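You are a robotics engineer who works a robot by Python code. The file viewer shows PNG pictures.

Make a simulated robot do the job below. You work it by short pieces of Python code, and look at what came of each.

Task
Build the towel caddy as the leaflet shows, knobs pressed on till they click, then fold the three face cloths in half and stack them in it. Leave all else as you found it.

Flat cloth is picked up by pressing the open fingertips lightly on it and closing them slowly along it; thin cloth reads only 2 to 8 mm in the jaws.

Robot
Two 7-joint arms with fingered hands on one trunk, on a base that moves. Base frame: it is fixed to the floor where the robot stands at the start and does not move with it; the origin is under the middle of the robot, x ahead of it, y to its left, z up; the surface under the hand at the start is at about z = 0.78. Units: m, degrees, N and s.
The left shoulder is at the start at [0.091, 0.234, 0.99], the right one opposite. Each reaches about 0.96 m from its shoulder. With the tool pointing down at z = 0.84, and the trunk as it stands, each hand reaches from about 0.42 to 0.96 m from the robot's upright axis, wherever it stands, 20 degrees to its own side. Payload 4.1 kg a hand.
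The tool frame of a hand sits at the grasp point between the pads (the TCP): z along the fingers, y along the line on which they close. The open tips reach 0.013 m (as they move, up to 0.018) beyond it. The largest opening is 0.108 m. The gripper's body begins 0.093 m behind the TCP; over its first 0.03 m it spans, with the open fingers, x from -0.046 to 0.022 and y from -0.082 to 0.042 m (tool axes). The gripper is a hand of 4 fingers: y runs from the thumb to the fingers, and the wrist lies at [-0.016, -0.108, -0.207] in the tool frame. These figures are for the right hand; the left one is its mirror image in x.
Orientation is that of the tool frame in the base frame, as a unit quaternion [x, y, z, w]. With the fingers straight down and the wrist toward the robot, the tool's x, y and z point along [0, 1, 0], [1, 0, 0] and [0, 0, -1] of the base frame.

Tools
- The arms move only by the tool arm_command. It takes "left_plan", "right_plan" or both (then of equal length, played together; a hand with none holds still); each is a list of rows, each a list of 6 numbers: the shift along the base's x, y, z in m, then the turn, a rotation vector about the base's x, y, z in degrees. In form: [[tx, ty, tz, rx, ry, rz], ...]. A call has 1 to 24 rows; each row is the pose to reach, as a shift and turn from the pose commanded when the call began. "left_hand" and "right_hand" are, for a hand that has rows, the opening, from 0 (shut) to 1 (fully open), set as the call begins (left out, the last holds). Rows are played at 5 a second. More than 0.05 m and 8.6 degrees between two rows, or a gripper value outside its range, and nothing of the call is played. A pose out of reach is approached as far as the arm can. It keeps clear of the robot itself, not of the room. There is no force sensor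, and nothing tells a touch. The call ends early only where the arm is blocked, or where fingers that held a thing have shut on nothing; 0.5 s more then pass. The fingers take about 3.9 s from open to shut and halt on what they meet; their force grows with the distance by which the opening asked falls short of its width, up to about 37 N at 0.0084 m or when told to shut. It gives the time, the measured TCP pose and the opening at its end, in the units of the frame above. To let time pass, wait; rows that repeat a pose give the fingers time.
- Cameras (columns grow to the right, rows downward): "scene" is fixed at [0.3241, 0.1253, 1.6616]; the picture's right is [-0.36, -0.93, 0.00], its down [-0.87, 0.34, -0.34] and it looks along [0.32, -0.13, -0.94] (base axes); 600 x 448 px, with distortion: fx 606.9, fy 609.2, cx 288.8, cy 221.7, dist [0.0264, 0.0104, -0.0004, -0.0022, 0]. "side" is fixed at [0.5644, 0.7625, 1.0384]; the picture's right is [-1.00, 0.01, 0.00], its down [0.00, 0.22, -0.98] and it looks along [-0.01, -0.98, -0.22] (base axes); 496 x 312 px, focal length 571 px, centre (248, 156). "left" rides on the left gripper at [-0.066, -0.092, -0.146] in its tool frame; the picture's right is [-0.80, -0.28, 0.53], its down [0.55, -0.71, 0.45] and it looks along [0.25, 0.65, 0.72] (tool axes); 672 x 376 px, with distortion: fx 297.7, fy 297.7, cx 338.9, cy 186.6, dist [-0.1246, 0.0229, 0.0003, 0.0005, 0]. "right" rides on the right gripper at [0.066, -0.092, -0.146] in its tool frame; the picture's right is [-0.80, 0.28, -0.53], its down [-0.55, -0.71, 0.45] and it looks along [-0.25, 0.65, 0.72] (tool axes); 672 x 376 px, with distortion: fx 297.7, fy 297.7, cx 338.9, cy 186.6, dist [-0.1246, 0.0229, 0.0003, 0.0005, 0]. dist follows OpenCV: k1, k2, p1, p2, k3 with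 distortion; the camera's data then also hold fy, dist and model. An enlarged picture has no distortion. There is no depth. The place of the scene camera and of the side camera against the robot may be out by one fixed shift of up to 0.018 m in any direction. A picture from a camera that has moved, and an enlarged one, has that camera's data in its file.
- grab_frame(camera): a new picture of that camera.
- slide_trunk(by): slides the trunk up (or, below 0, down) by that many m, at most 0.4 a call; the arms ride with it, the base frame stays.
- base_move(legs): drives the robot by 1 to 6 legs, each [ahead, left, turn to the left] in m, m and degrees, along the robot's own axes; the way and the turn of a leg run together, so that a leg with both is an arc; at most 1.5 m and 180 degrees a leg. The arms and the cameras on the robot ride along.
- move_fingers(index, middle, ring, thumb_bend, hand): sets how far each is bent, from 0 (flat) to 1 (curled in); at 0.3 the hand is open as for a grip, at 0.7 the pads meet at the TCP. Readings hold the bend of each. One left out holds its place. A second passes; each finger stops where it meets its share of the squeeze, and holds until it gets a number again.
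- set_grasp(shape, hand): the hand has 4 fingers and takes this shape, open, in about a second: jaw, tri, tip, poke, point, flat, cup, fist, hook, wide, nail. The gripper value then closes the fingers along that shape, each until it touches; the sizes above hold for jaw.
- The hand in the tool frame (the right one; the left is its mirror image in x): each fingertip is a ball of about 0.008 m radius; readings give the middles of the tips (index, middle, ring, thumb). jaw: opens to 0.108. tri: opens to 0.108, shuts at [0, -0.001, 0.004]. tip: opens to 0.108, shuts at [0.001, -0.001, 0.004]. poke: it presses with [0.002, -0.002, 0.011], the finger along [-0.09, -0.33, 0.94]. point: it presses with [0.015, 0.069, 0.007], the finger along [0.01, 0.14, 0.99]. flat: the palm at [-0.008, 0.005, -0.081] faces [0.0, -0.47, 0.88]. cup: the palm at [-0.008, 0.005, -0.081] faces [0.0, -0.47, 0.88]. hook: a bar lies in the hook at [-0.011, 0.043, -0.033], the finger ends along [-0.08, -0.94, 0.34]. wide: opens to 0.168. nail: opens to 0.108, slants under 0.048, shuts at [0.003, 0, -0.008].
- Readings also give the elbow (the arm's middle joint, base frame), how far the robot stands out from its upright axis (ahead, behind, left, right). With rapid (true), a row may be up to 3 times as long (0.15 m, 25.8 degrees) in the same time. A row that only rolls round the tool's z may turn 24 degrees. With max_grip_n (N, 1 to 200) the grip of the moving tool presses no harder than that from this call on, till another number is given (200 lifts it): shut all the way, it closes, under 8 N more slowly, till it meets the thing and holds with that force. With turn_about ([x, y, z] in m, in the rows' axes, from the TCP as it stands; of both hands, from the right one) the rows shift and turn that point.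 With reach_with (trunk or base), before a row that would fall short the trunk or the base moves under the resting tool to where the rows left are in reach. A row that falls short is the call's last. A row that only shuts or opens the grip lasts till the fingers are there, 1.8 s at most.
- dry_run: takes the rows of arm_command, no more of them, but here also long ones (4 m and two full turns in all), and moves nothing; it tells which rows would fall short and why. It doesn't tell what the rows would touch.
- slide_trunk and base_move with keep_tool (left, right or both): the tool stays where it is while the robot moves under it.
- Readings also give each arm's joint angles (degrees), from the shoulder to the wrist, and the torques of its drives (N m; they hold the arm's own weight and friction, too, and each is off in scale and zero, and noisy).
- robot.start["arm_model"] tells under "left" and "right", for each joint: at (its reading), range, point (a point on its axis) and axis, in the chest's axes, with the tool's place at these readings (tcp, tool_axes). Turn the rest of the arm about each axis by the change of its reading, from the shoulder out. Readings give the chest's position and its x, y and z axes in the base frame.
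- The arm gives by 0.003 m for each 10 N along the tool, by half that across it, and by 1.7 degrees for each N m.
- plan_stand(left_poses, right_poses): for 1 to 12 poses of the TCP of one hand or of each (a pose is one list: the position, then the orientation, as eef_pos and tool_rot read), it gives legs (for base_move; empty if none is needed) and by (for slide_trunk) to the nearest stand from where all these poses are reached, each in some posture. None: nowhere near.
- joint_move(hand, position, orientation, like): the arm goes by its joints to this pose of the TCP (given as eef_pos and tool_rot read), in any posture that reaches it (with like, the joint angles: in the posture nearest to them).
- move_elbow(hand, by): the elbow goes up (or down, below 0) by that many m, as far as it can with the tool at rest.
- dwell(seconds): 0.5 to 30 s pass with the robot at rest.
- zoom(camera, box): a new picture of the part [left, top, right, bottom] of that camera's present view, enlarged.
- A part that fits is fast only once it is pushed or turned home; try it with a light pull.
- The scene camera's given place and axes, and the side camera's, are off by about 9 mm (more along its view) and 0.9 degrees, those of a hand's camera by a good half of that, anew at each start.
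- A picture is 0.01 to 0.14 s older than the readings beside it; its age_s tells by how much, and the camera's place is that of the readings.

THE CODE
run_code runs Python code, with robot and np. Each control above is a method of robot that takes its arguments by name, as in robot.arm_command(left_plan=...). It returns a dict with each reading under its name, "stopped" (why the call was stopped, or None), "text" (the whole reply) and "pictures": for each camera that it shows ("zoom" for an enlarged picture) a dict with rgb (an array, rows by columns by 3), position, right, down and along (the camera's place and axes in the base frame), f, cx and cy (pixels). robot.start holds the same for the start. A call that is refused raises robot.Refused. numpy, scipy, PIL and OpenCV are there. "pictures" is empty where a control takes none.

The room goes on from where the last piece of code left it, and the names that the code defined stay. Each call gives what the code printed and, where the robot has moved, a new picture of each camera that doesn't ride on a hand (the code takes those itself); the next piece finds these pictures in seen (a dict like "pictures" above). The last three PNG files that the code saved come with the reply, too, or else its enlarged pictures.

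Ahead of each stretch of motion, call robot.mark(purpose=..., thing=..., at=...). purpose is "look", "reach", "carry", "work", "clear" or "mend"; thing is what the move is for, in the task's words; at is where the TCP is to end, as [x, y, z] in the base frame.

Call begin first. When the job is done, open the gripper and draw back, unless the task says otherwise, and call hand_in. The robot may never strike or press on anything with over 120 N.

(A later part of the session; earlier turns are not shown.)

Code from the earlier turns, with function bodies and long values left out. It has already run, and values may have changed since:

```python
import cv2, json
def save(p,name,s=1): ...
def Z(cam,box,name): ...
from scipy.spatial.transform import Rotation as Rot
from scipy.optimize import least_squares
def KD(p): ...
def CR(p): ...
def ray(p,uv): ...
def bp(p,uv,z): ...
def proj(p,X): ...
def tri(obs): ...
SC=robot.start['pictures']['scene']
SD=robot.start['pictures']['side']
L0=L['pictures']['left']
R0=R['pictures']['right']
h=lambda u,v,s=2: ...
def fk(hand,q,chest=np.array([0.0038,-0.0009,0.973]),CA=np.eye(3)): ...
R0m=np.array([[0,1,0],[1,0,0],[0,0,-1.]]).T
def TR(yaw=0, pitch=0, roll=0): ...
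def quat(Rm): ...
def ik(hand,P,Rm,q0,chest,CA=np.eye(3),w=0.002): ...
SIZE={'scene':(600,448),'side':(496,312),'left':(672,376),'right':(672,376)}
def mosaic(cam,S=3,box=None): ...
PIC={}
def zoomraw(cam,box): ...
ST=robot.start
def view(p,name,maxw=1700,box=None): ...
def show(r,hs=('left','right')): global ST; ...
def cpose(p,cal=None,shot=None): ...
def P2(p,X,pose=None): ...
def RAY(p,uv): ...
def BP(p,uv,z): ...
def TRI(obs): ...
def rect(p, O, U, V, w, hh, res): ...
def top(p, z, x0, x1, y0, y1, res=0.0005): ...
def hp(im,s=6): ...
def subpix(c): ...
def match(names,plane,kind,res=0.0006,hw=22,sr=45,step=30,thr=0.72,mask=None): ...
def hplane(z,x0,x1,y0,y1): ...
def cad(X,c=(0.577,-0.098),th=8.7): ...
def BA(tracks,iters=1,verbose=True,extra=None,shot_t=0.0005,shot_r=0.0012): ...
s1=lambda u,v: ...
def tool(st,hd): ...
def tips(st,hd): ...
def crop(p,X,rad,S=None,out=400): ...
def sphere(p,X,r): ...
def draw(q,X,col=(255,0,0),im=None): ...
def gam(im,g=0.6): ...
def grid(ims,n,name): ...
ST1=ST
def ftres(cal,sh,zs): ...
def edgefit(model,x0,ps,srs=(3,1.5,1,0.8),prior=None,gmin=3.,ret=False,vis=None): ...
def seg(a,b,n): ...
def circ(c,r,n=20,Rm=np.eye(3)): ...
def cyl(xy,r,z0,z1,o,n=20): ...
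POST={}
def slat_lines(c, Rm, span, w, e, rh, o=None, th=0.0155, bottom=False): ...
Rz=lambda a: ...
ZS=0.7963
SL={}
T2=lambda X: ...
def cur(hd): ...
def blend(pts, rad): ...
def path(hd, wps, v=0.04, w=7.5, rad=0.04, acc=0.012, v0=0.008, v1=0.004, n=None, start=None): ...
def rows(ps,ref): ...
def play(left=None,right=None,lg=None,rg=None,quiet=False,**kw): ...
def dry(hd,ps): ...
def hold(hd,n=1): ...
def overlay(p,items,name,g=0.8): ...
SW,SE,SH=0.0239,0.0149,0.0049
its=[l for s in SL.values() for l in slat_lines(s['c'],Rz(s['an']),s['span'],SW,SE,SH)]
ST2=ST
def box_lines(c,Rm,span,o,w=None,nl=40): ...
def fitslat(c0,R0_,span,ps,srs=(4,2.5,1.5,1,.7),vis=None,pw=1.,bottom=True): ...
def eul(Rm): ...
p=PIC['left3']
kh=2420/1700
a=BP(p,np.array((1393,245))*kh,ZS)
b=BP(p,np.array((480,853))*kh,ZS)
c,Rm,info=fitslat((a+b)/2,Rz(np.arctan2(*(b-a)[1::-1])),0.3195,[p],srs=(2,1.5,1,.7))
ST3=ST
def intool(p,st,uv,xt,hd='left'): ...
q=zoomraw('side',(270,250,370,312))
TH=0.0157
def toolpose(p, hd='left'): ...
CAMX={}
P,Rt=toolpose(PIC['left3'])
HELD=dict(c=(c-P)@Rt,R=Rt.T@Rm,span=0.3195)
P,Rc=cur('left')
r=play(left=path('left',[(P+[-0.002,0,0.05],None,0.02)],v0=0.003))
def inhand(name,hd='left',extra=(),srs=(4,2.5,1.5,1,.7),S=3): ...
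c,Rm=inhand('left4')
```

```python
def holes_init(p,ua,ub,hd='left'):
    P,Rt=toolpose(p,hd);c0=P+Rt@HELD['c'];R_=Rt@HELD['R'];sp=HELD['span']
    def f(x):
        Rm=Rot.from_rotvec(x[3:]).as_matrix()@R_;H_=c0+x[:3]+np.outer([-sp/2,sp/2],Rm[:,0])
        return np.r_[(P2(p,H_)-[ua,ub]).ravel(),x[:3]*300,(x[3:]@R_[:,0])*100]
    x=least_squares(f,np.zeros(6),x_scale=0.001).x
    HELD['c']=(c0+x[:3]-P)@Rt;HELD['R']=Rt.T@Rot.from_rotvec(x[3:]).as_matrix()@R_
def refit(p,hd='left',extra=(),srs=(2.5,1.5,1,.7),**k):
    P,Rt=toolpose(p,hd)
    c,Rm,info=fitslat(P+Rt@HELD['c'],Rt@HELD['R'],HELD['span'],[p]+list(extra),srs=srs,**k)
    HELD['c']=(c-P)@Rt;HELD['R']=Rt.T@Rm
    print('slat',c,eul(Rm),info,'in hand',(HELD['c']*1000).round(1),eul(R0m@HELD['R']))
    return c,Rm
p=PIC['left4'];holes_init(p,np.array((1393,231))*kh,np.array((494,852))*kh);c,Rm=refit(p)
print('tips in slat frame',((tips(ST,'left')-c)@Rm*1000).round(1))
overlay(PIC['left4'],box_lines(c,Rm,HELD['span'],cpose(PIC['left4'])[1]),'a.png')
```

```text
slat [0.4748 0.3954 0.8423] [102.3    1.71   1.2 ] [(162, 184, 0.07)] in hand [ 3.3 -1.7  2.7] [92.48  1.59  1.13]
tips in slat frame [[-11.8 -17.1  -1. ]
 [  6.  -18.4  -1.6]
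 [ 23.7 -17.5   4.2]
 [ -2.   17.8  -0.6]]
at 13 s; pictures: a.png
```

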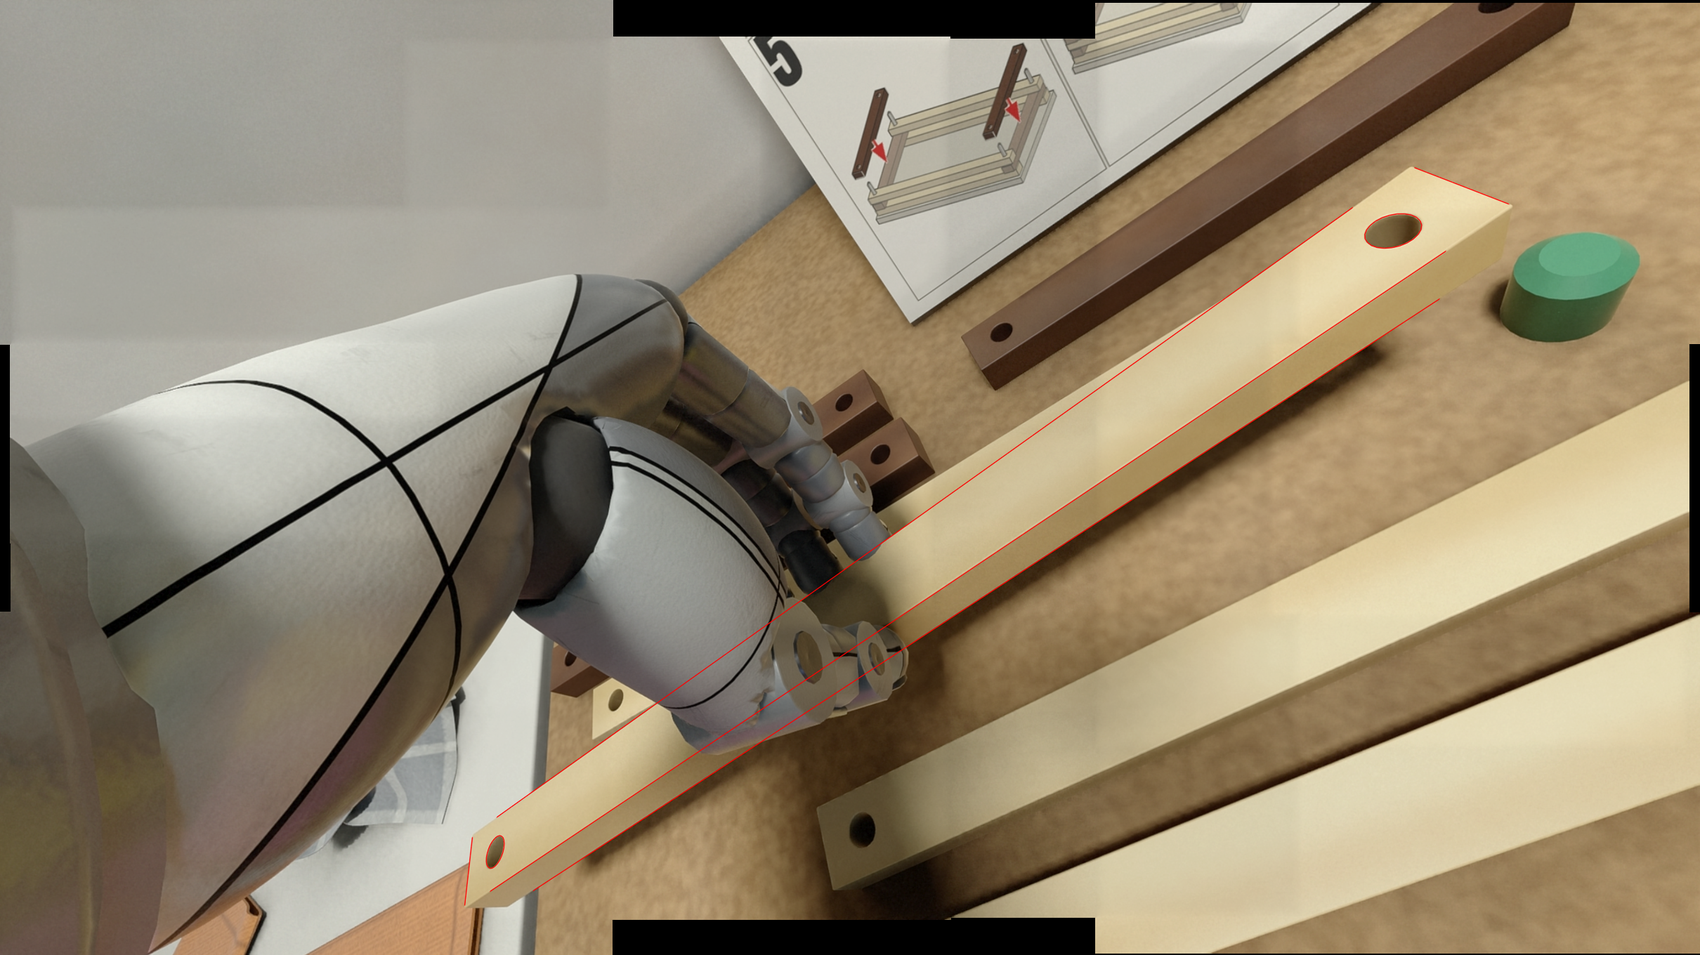

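```python
ZP=0.8765
def slat_goal(a,b,ztop):
    # local x runs from post a to post b
    d=POST[b]-POST[a];return np.r_[(POST[a]+POST[b])/2,ztop],Rz(np.arctan2(d[1],d[0]))
def tool_for(c,Rm):
    Rt=Rm@HELD['R'].T;return c-Rt@HELD['c'],Rt
Pg,Rg=tool_for(*slat_goal('NR','NL',ZP+TH+0.008));P,Rc=cur('left')
pp=path('left',[((P[0],P[1]-0.04,0.93),None),(Pg+[0,0.02,0.025],Rg),(Pg,Rg,0.015)],rad=0.05,acc=0.008,v1=0.002);print(len(pp),Pg)
r=play(left=pp);print(r['left_fingertips'])
def look(tag,a,b,hd='left',fixed=True):
    p=PIC[hd+tag]=mosaic(hd,3);ex=[]
    if fixed: ex=[mosaic('scene',3),mosaic('side',3)];PIC['scene'+tag],PIC['side'+tag]=ex
    c,Rm=refit(p,hd,srs=(4,2.5,1.5,1,.7))
    return c,Rm
c,Rm=look('5','NR','NL')
def holes(c,Rm,bot=True): return c+np.outer([-.5,.5],Rm[:,0])*HELD['span']-(Rm[:,2]*TH if bot else 0)
def endviews(tag,c,Rm,a,b,hd='left',name='a.png',rad=0.035):
    ims=[]
    for nm,H_ in zip((a,b),holes(c,Rm)):
        print(nm,'hole-post mm',((H_-np.r_[POST[nm],ZP])*1000).round(1))
        for v in(hd,'scene','side'):
            p=PIC[v+tag];q=crop(p,H_,rad,out=480);q['rgb']=gam(q['rgb'],.8);o=cpose(q)[1]
            for l in box_lines(c,Rm,HELD['span'],o): draw(q,l)
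            for l in cyl(POST[nm],0.004,0.7964,0.873,o)+[circ(np.r_[POST[nm],ZP],0.002)]: draw(q,l,(0,80,255))
            ims.append(q['rgb'])
    grid(ims,3,name)
endviews('5',c,Rm,'NR','NL');view(PIC['left5'],'b.png')
```

```text
20 [ 0.4795 -0.1079  0.9028]
t 18.1 stopped None
left [0.4794, -0.1072, 0.9024] [0.668, 0.744, 0.016, -0.006] gap 0.0191 q [59.2, 11.6, -85.9, 113.2, 22.4, -109.8, 111.3] elb [0.414, 0.227, 1.081] tq [15.75, -1.55, 7.6, 7.74, -1.79, 0.09, -0.1]
chest [0.0047, -0.0021, 1.2735] base [-0.0027, -0.0021, -0.0]
left rows 20 err mm [-0.1  0.7 -0.4] deg [ 0.08  0.17 -0.14]
[[-0.0075, 0.016, 0.0037], [0.0097, 0.016, 0.0026], [0.0281, 0.015, -0.0005], [0.0008, -0.0193, 0.0029]]
slat [ 0.4772 -0.1039  0.8998] [98.79  0.18  0.24] [(160, 184, 0.09)] in hand [ 3.3 -1.9  2.5] [92.59  1.9   1.16]
NR hole-post mm [-0.3  0.7  8.1]
NL hole-post mm [-0.4  0.9  7.1]
at 18 s; pictures: scene, side, a.png, b.png
```

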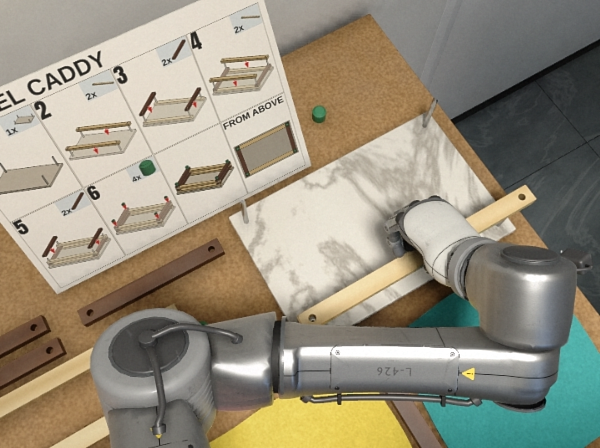

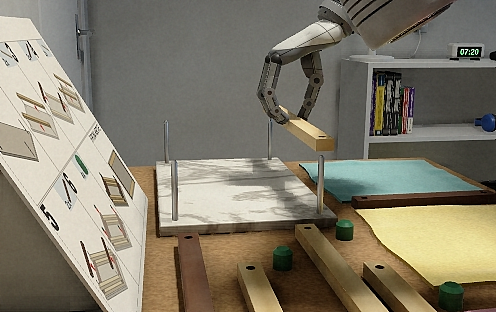

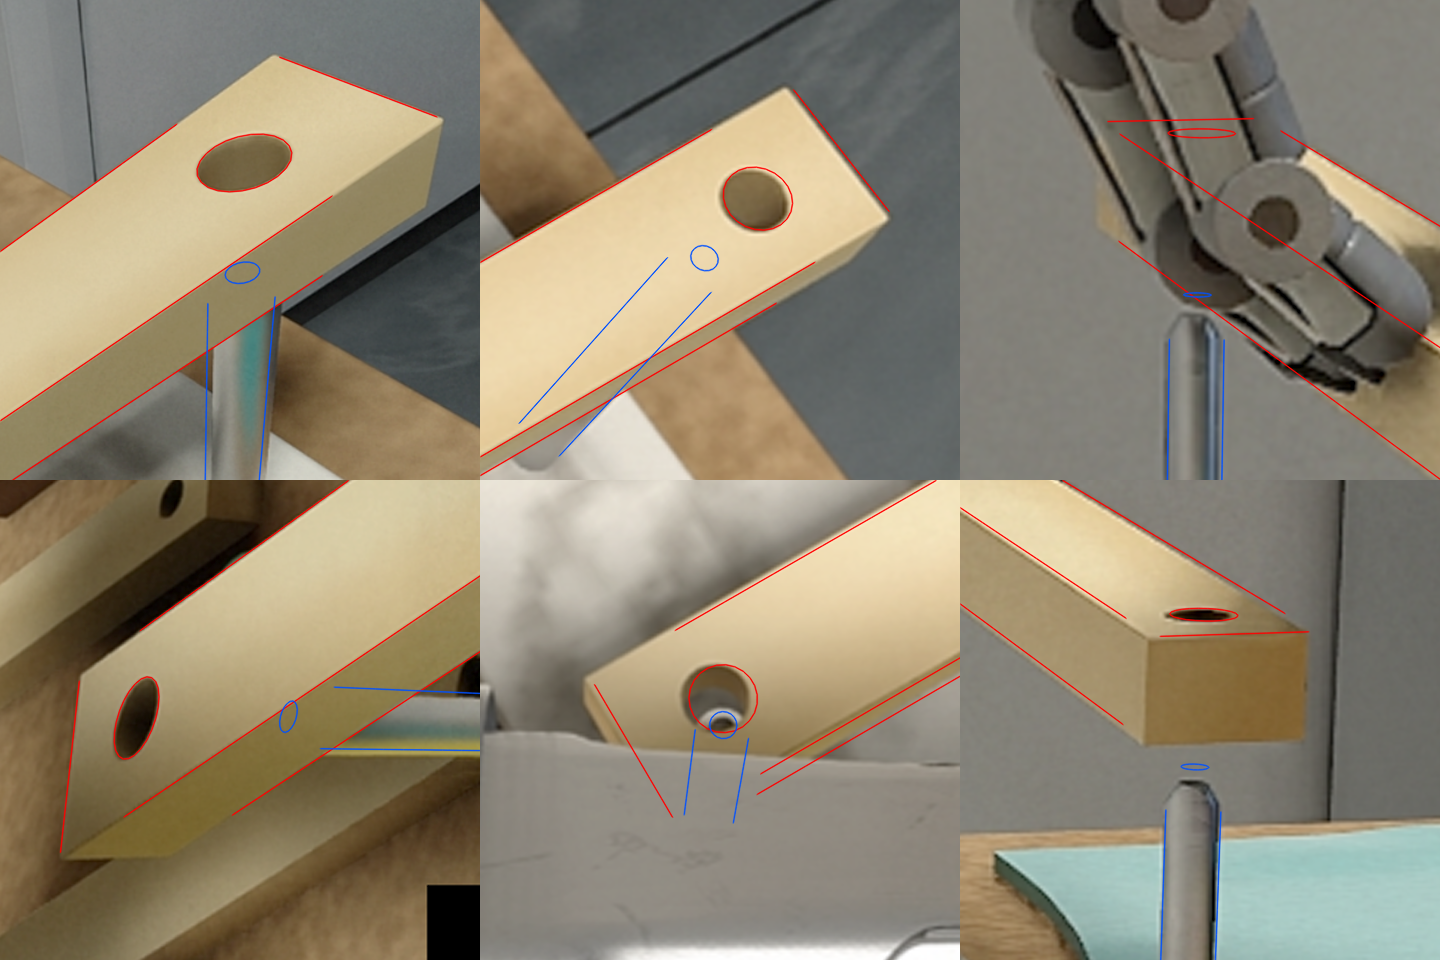

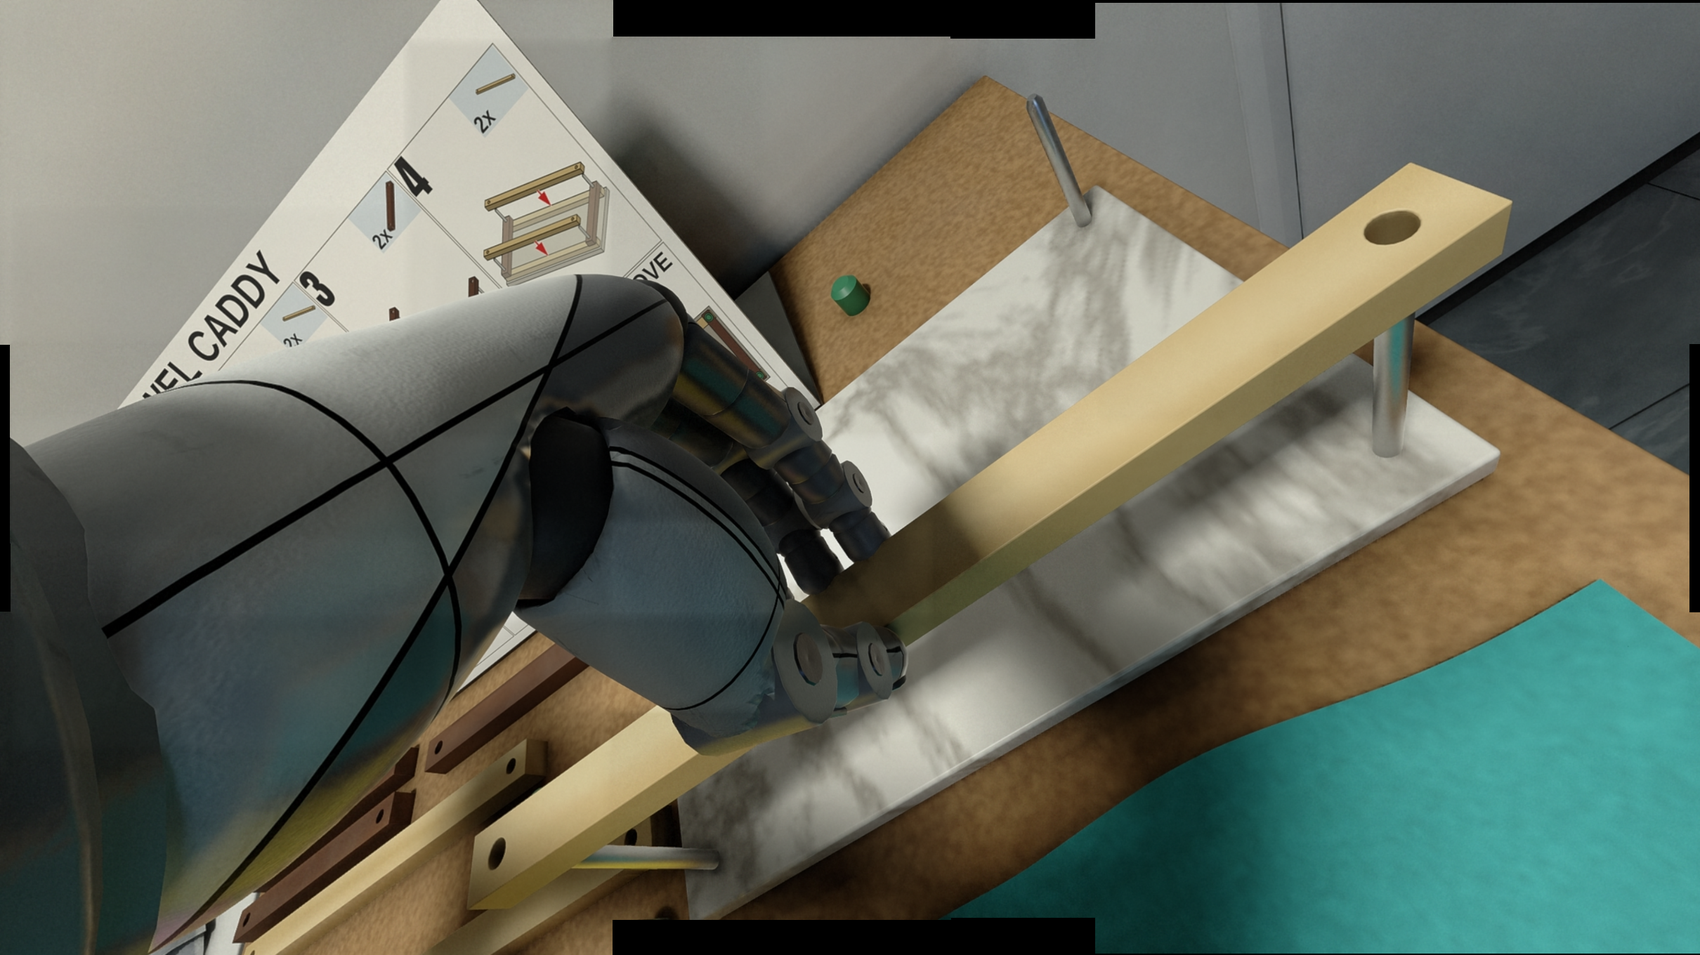

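```python
ZP=0.874
def anchor(p,z0=0.802,z1=0.868,posts=None):
    p['shot']=np.zeros(6)
    def md(x,o): return [l+x for nm in (posts or POST) for l in cyl(POST[nm],0.004,z0,z1,o,25)]
    x,info=edgefit(md,np.zeros(3),[p],srs=(2,1.5,1,.7),prior=lambda x:x*400,gmin=2)
    p['shot']=np.r_[0,0,0,-CR(p)@x];print('anchor',(x*1000).round(2),info)
def joint(tag,a,b,hd='left',z0=0.802,show_=True):
    p=PIC[hd+tag];p['shot']=np.zeros(6);P,Rt=toolpose(p,hd);c,Rm=P+Rt@HELD['c'],Rt@HELD['R']
    anchor(p,z0);c=c+CR(p).T@p['shot'][3:]
    c,Rm,info=fitslat(c,Rm,HELD['span'],[p,PIC['scene'+tag],PIC['side'+tag]],srs=(2,1.5,1,.7));print(c,eul(Rm),info)
    HELD['c']=(c-P)@Rt;HELD['R']=Rt.T@Rm
    endviews(tag,c,Rm,a,b,hd);return c,Rm
c,Rm=joint('5','NR','NL')
```

```text
anchor [-0.88 -0.41 -0.  ] [(133, 200, 0.09)]
[ 0.4778 -0.1031  0.9   ] [98.72  0.29  0.17] [(160, 184, 0.11), (95, 184, 0.35), (114, 184, 0.12)]
NR hole-post mm [ 0.1  1.4 11.1]
NL hole-post mm [0.4 1.6 9.5]
at 18 s; pictures: a.png
```

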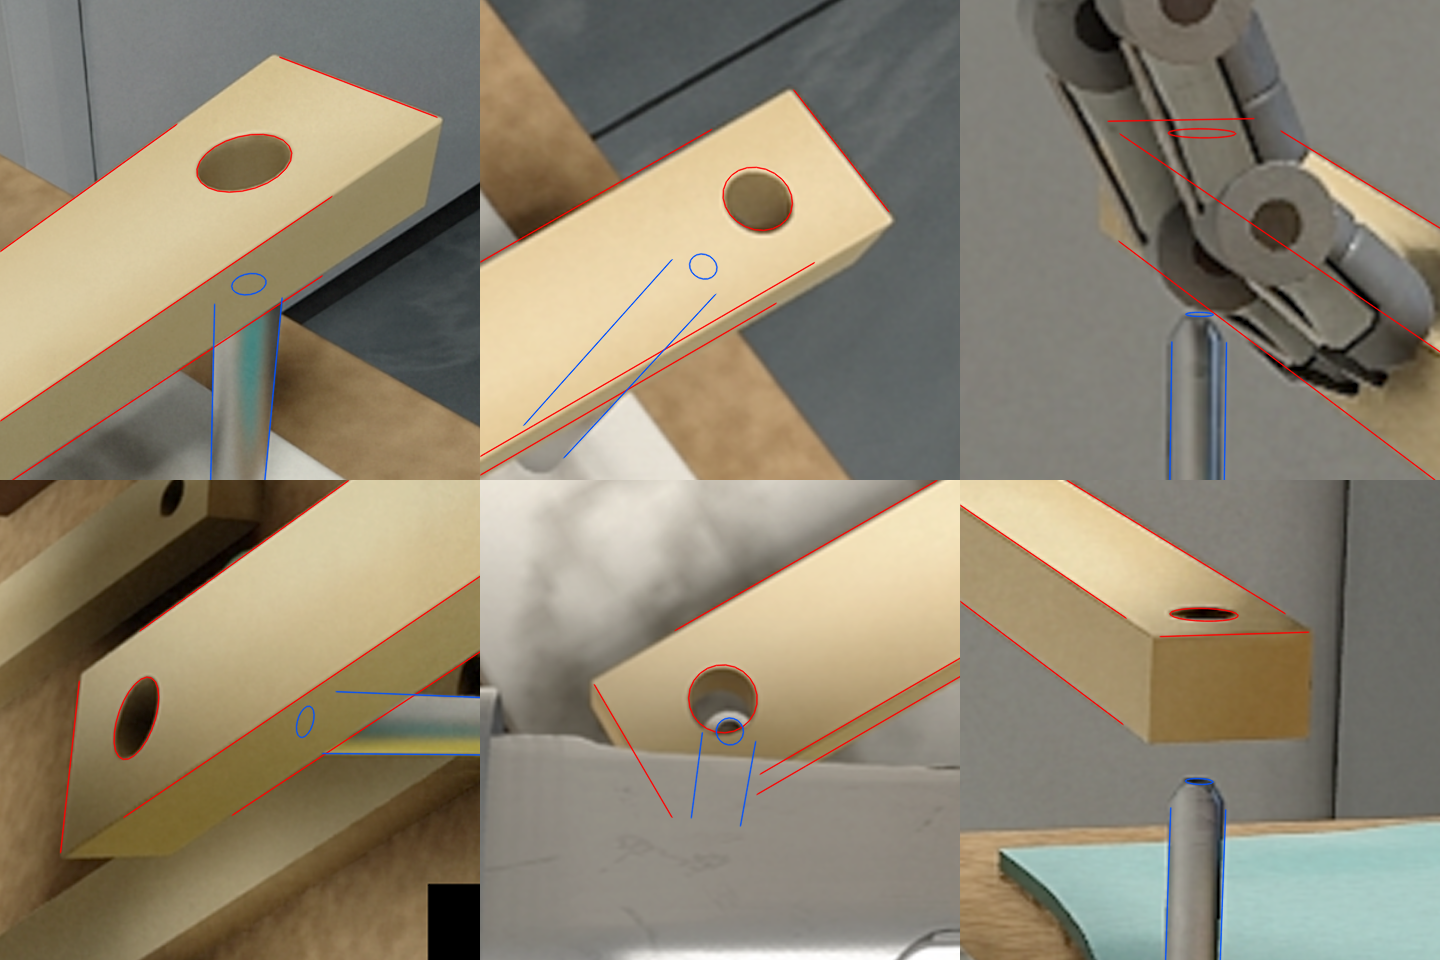

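```python
def goal_from(c,Rm,cg,Rgo,hd='left'):
    P,Rc=cur(hd);dR=Rgo@Rm.T;return cg+dR@(P-c),dR@Rc
Pg,Rg=goal_from(c,Rm,*slat_goal('NR','NL',ZP+TH+0.005))
pp=path('left',[(Pg,Rg,0.004),(Pg-[0,0,0.022],Rg,0.006)],rad=0.002,v0=0.003,v1=0.003);print(len(pp))
r=play(left=pp);print(r['left_fingertips'])
c,Rm=look('6','NR','NL');c,Rm=joint('6','NR','NL')
```

```text
6
t 19.8 stopped None
left [0.4796, -0.1091, 0.8751] [0.668, 0.744, 0.02, -0.009] gap 0.0193 q [63.7, 11.9, -92.8, 111.1, 25.9, -104.6, 118.1] elb [0.428, 0.222, 1.103] tq [15.76, -1.21, 8.05, 6.99, -1.83, -0.12, -0.05]
chest [0.0047, -0.0022, 1.2723] base [-0.0027, -0.0021, -0.0]
left rows 6 err mm [ 0.5 -0.3  0. ] deg [ 0.26  0.07 -0.05]
[[-0.0086, 0.0158, 0.0046], [0.0097, 0.016, 0.0026], [0.0277, 0.0138, -0.0009], [0.0008, -0.0193, 0.0029]]
slat [ 0.4772 -0.1058  0.8727] [98.74 -0.28 -0.01] [(157, 184, 0.09)] in hand [ 3.2 -2.   2.4] [92.52  1.94  1.1 ]
anchor [-0.97 -0.4  -0.  ] [(94, 200, 0.08)]
[ 0.4781 -0.1051  0.8728] [98.7  -0.22 -0.07] [(154, 184, 0.11), (66, 184, 0.4), (124, 184, 0.08)]
NR hole-post mm [  0.4  -0.5 -17.5]
NL hole-post mm [  0.7  -0.2 -16.3]
at 20 s; pictures: scene, side, a.png
```

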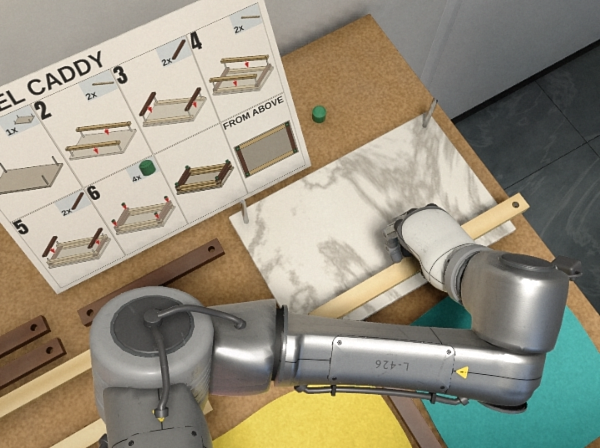

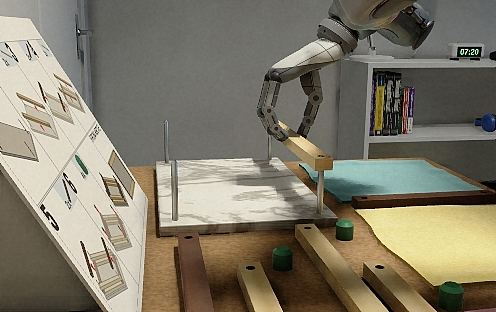

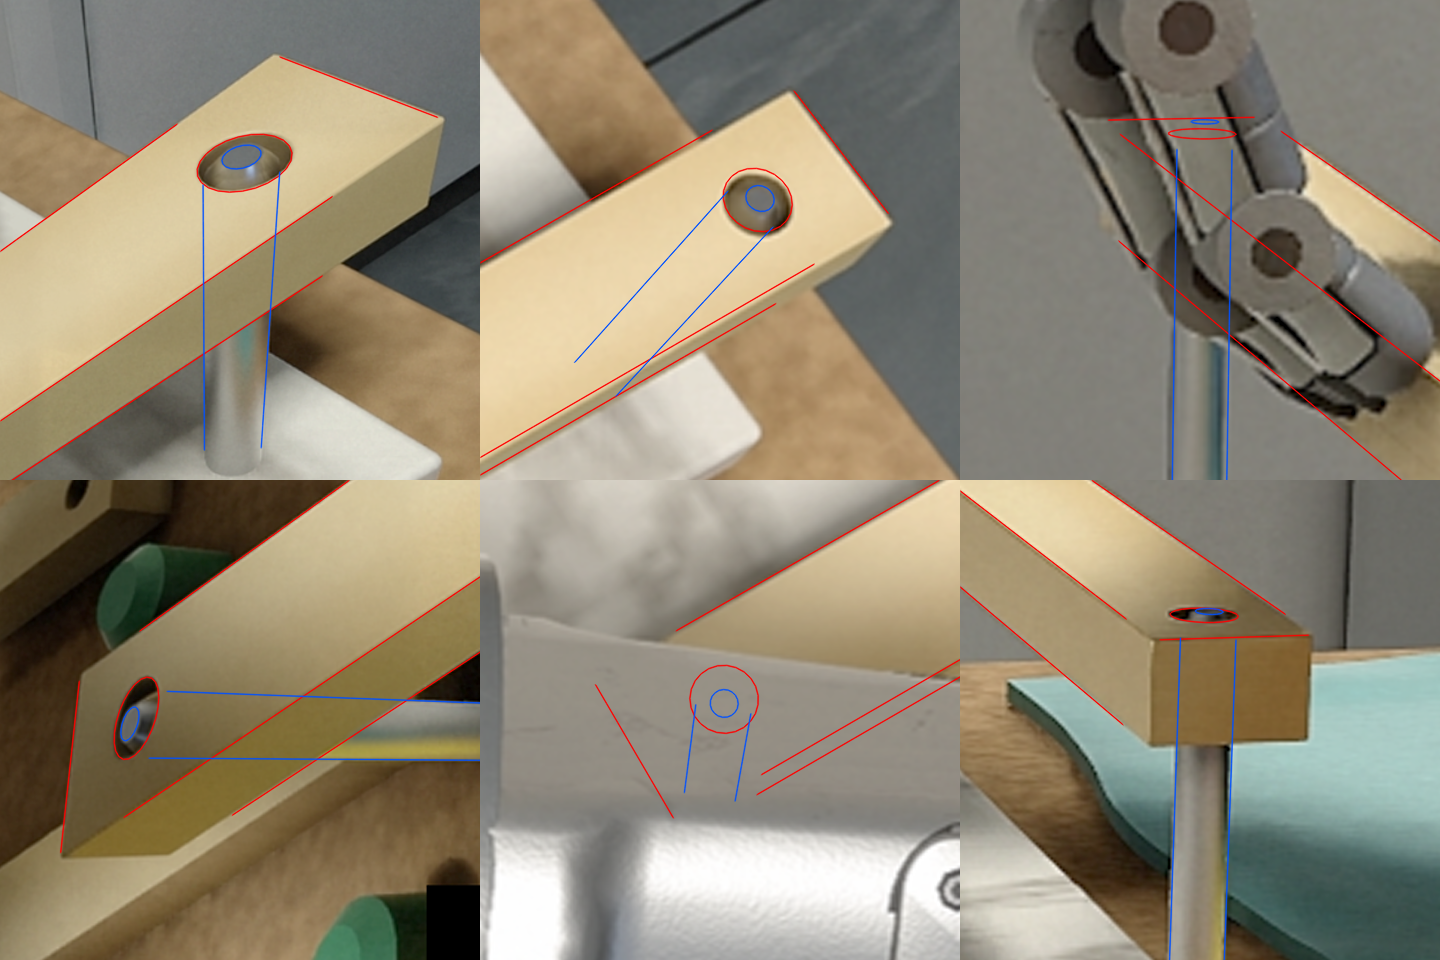

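```python
def zat(cam,X,rad):
    p=PIC[cam+'1'] if cam in('scene','side') else zoomraw(cam,(0,0,*SIZE[cam]))
    Rm_,o=cpose(p);Xc=Rm_@(X-o);W,Hh=SIZE[cam];n=Xc[:2]/Xc[2]
    nat={'scene':SC,'side':SD,'left':L0,'right':R0}[cam];K,D=KD(nat)
    u=cv2.projectPoints(np.r_[n,1.].reshape(1,1,3),np.zeros(3),np.zeros(3),K,D)[0].ravel();r_=max(rad/Xc[2]*nat['f'],Hh/12)
    x0=np.clip(u[0]-r_*W/Hh,0,W-2*r_*W/Hh);y0=np.clip(u[1]-r_,0,Hh-2*r_)
    return zoomraw(cam,(x0,y0,x0+2*r_*W/Hh,y0+2*r_))
P,Rt=cur('left');q=crop(zat('side',P+[0,0,0.005],0.04),P+[0,0,0.005],0.04,out=1000);q['rgb']=gam(q['rgb'],.7)
T=tips(ST,'left')
for t in T: draw(q,sphere(q,t,0.008))
for dz in(-.010,-.015,-.020): draw(q,seg(P+Rt[:,0]*0.01+[0.04,0,dz],P+Rt[:,0]*0.01+[-0.04,0,dz],5),(0,255,0))
view(q,'a.png')
```

```text
at 20 s; pictures: a.png
```

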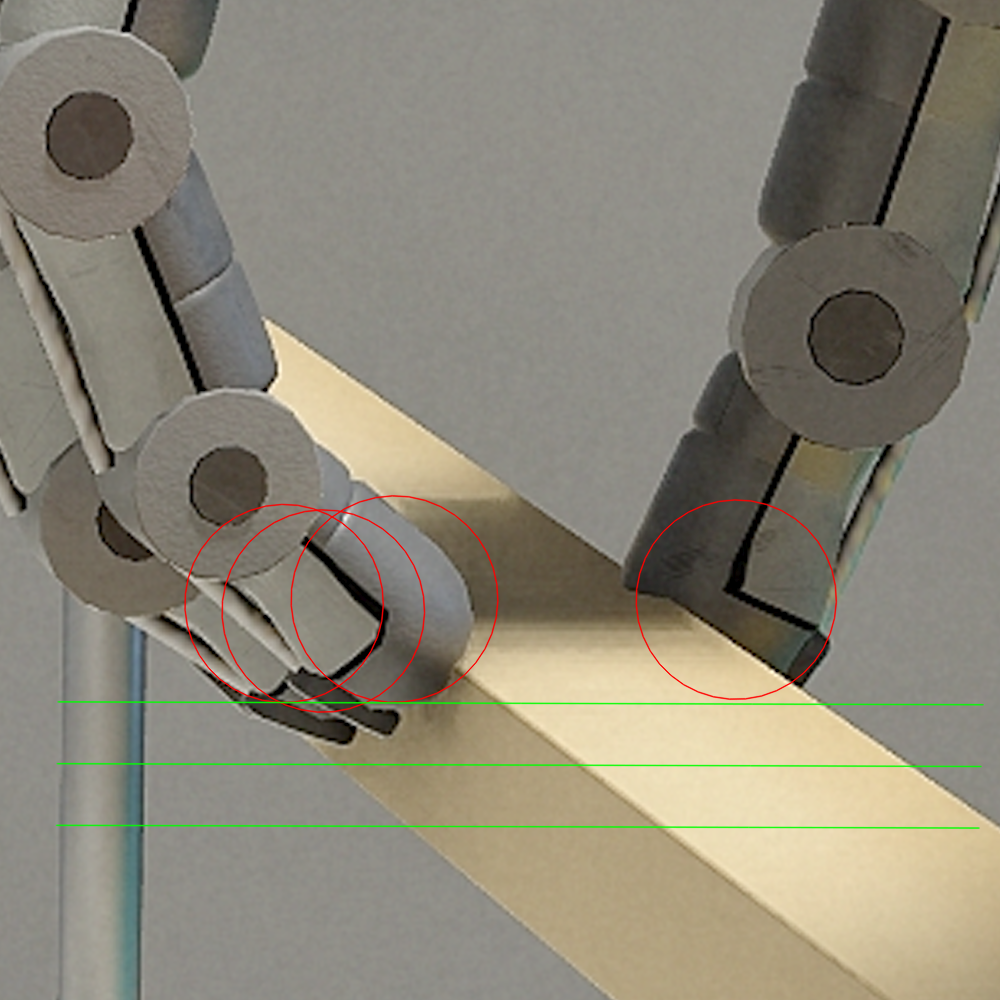

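```python
ZPL=0.7964
Pg,Rg=goal_from(c,Rm,*slat_goal('NR','NL',ZPL+TH))
r=play(left=path('left',[(Pg,Rg,0.014)],v0=0.004,v1=0.002,acc=0.005));print(r['left_fingertips'])
robot.mark(purpose='clear',thing='first long slat',at=(Pg+[0,0,0.1]).tolist())
r=play(left=hold('left',1),lg=0.031/0.108);print(r['left_fingertips'])
s=SL['B'];RB=TR(np.degrees(s['an'])-90);GB=s['c']-RB[:,0]*0.003+RB[:,1]*0.004
P,Rc=cur('left')
robot.mark(purpose='reach',thing='second long slat',at=[GB[0],GB[1],0.795])
pp=path('left',[(P+[0,0,0.105],None),((GB[0],0.16,0.925),RB),((GB[0],GB[1],0.87),RB),((GB[0],GB[1],0.815),RB)],rad=0.05,v1=0.003)
r=play(left=pp);print(r['left_fingertips'])
PIC['left7']=mosaic('left',3)
overlay(PIC['left7'],its+[sphere(PIC['left7'],t,0.008) for t in tips(ST,'left')],'a.png')
```

```text
t 21.7 stopped None
left [0.479, -0.1092, 0.8145] [0.666, 0.745, 0.018, -0.006] gap 0.0194 q [59.8, 10.5, -98.1, 103.9, 21.0, -98.1, 119.6] elb [0.412, 0.221, 1.078] tq [15.49, -1.52, 7.42, 7.78, -1.66, -0.01, -0.11]
chest [0.0047, -0.0024, 1.2739] base [-0.0027, -0.0021, -0.0]
left rows 7 err mm [-0.1 -0.5  0. ] deg [-0.18 -0.14  0.18]
[[-0.0086, 0.0158, 0.0046], [0.0104, 0.015, 0.0036], [0.0284, 0.0124, 0.0001], [0.0008, -0.0193, 0.0029]]
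t 23.2 stopped None
left [0.4786, -0.1089, 0.8146] [0.666, 0.745, 0.018, -0.006] gap 0.0297 q [59.8, 10.5, -98.1, 104.0, 21.1, -98.2, 119.5] elb [0.412, 0.221, 1.078] tq [15.55, -1.1, 7.16, 7.34, -1.69, -0.04, -0.1]
chest [0.0046, -0.0023, 1.2739] base [-0.0027, -0.0021, -0.0]
left rows 1 err mm [-0.4  0.3  0.1] deg [0. 0. 0.]
[[-0.0094, 0.0228, 0.0036], [0.0093, 0.0217, 0.0042], [0.0279, 0.0246, -0.0007], [0.0018, -0.0236, 0.0027]]
t 27.4 stopped None
left [0.4559, 0.2668, 0.8154] [0.65, 0.76, 0.002, -0.001] gap 0.0305 q [47.9, 67.6, -105.0, 130.2, -2.5, -70.8, 117.5] elb [0.279, 0.555, 1.184] tq [12.3, 6.35, 5.57, 8.25, -1.37, -0.04, -0.12]
chest [0.0041, -0.0, 1.2727] base [-0.0027, -0.0021, -0.0]
left rows 16 err mm [ 0.5 -0.1  0.4] deg [ 0.25 -0.06  0.12]
[[-0.0094, 0.0228, 0.0036], [0.0095, 0.0236, 0.0032], [0.0279, 0.0246, -0.0007], [0.0018, -0.0236, 0.0027]]
at 27 s; pictures: scene, side, a.png
```

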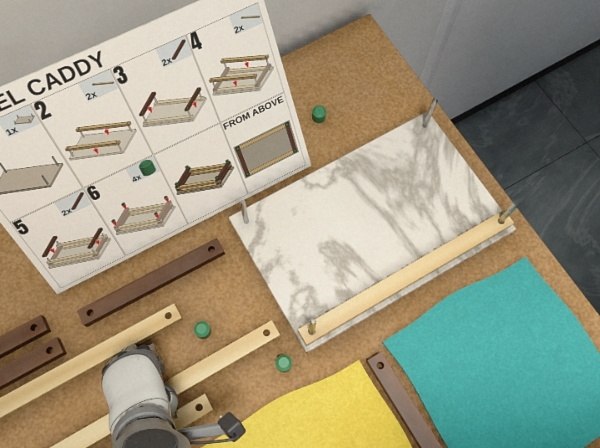

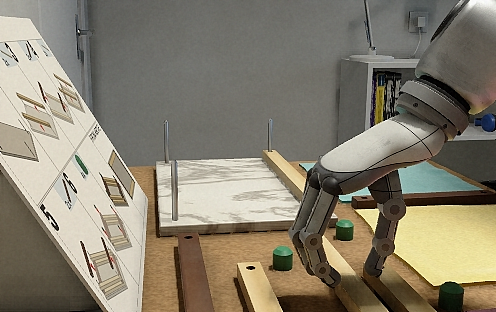

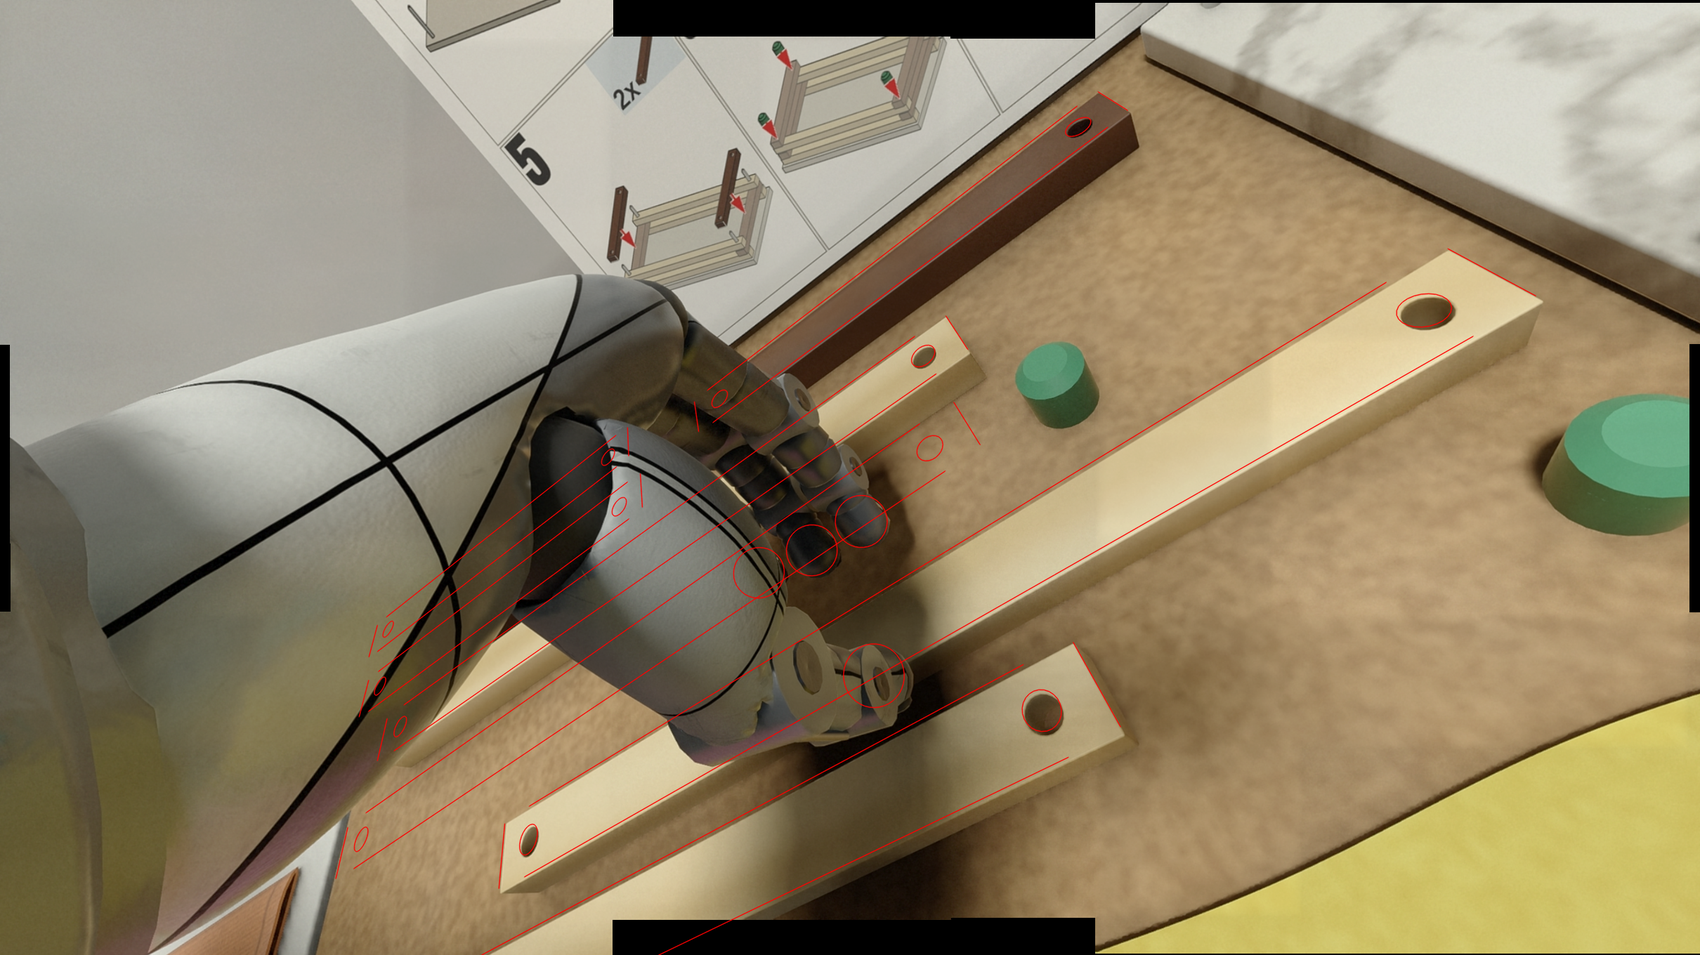

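```python
T=tips(ST,'left');X=T[3]-[0,0,0.008];q=crop(zat('side',X,0.035),X,0.03,out=900);q['rgb']=gam(q['rgb'],.7)
draw(q,sphere(q,T[3],0.008))
for nm in 'AB':
    s=SL[nm];Rm=Rz(s['an']);t=(T[3]-s['c'])@Rm[:,0];c=s['c']+Rm[:,0]*t;print(nm,((T[3]-c)@Rm*1000).round(1))
    draw(q,np.array([c+Rm@[0,a*SW/2,z] for a,z in[(1,0.02),(1,-TH),(1,0),(-1,0),(-1,-TH),(-1,0.02)]]),(0,255,0))
view(q,'a.png')
```

```text
A [ -0.  -21.9  16.4]
B [ 0.  19.1 16.4]
at 27 s; pictures: a.png
```

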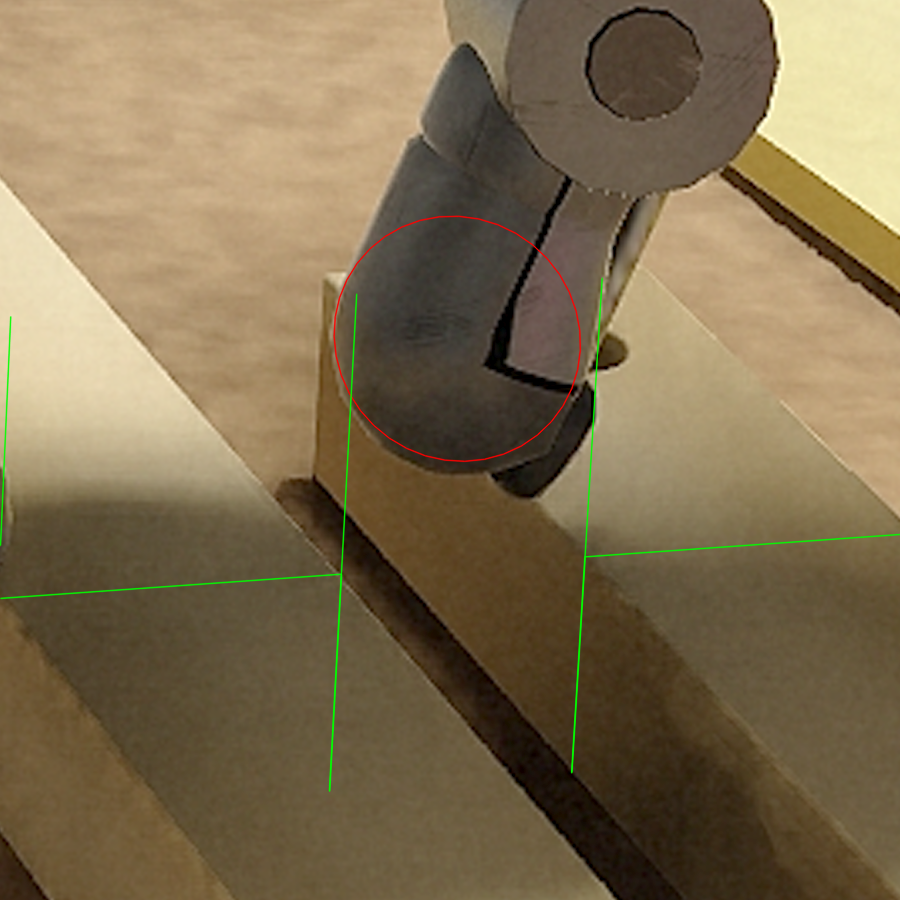

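```python
P,Rc=cur('left');ey=RB[:,1]
E1=P-ey*0.0004;E1[2]=0.8015;E2=E1+ey*0.0042;E2[2]=0.7957
r=play(left=path('left',[(E1,RB,0.008),(E2,RB,0.003)],rad=0.001,v0=0.004,v1=0.002));print(r['left_fingertips'])
r=play(left=hold('left',1),lg=0,max_grip_n=20);print(r['left_fingertips'])
def grabbed(name,span,hd='left',off=(0.003,-0.002),dyaw=2.4,ztop=ZS):
    p=PIC[name]=mosaic(hd,3);P,Rt=toolpose(p,hd);sg=1 if hd=='left' else -1
    c0=P+Rt[:,0]*off[0]*sg+Rt[:,1]*off[1];c0[2]=ztop;an=np.arctan2(Rt[1,0],Rt[0,0])+np.radians(dyaw)*sg
    HELD.update(c=(c0-P)@Rt,R=Rt.T@Rz(an),span=span)
    c,Rm=refit(p,hd,srs=(5,3,2,1,.7))
    print('tips in slat frame',((tips(ST,hd)-c)@Rm*1000).round(1).tolist())
    overlay(p,box_lines(c,Rm,span,cpose(p)[1]),'a.png');return c,Rm
c,Rm=grabbed('left8',0.3195)
```

```text
t 28.9 stopped None
left [0.4596, 0.2672, 0.7956] [0.65, 0.76, -0.002, 0.0] gap 0.0303 q [46.3, 66.2, -104.5, 126.7, -3.4, -68.6, 117.9] elb [0.278, 0.552, 1.172] tq [11.78, 7.08, 5.46, 8.27, -1.52, 0.01, -0.05]
chest [0.0041, -0.0001, 1.2727] base [-0.0027, -0.0021, -0.0]
left rows 5 err mm [-0.1 -0.2 -0.1] deg [-0.17  0.15  0.12]
[[-0.0094, 0.0228, 0.0036], [0.0095, 0.0236, 0.0032], [0.0279, 0.0246, -0.0007], [0.0018, -0.0236, 0.0027]]
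t 30.4 stopped None
left [0.4595, 0.2673, 0.7956] [0.65, 0.76, -0.002, 0.0] gap 0.0184 q [46.3, 66.2, -104.6, 126.7, -3.5, -68.6, 117.9] elb [0.278, 0.552, 1.172] tq [11.52, 6.72, 5.7, 8.34, -1.44, 0.03, -0.03]
chest [0.0041, -0.0001, 1.2727] base [-0.0027, -0.0021, -0.0]
left rows 1 err mm [-0.1  0.1  0. ] deg [0. 0. 0.]
[[-0.0075, 0.0126, 0.0039], [0.0104, 0.0141, 0.0028], [0.0281, 0.0128, 0.0013], [0.001, -0.0212, 0.0027]]
slat [0.4548 0.2695 0.7961] [100.56   0.04   0.73] [(160, 184, 0.05)] in hand [ 2.8 -4.3 -0.5] [91.71 -0.18  0.55]
tips in slat frame [[-10.9, -16.6, -4.2], [7.0, -18.6, -3.1], [24.7, -17.8, -1.6], [-1.4, 16.9, -3.3]]
at 30 s; pictures: scene, side, a.png
```

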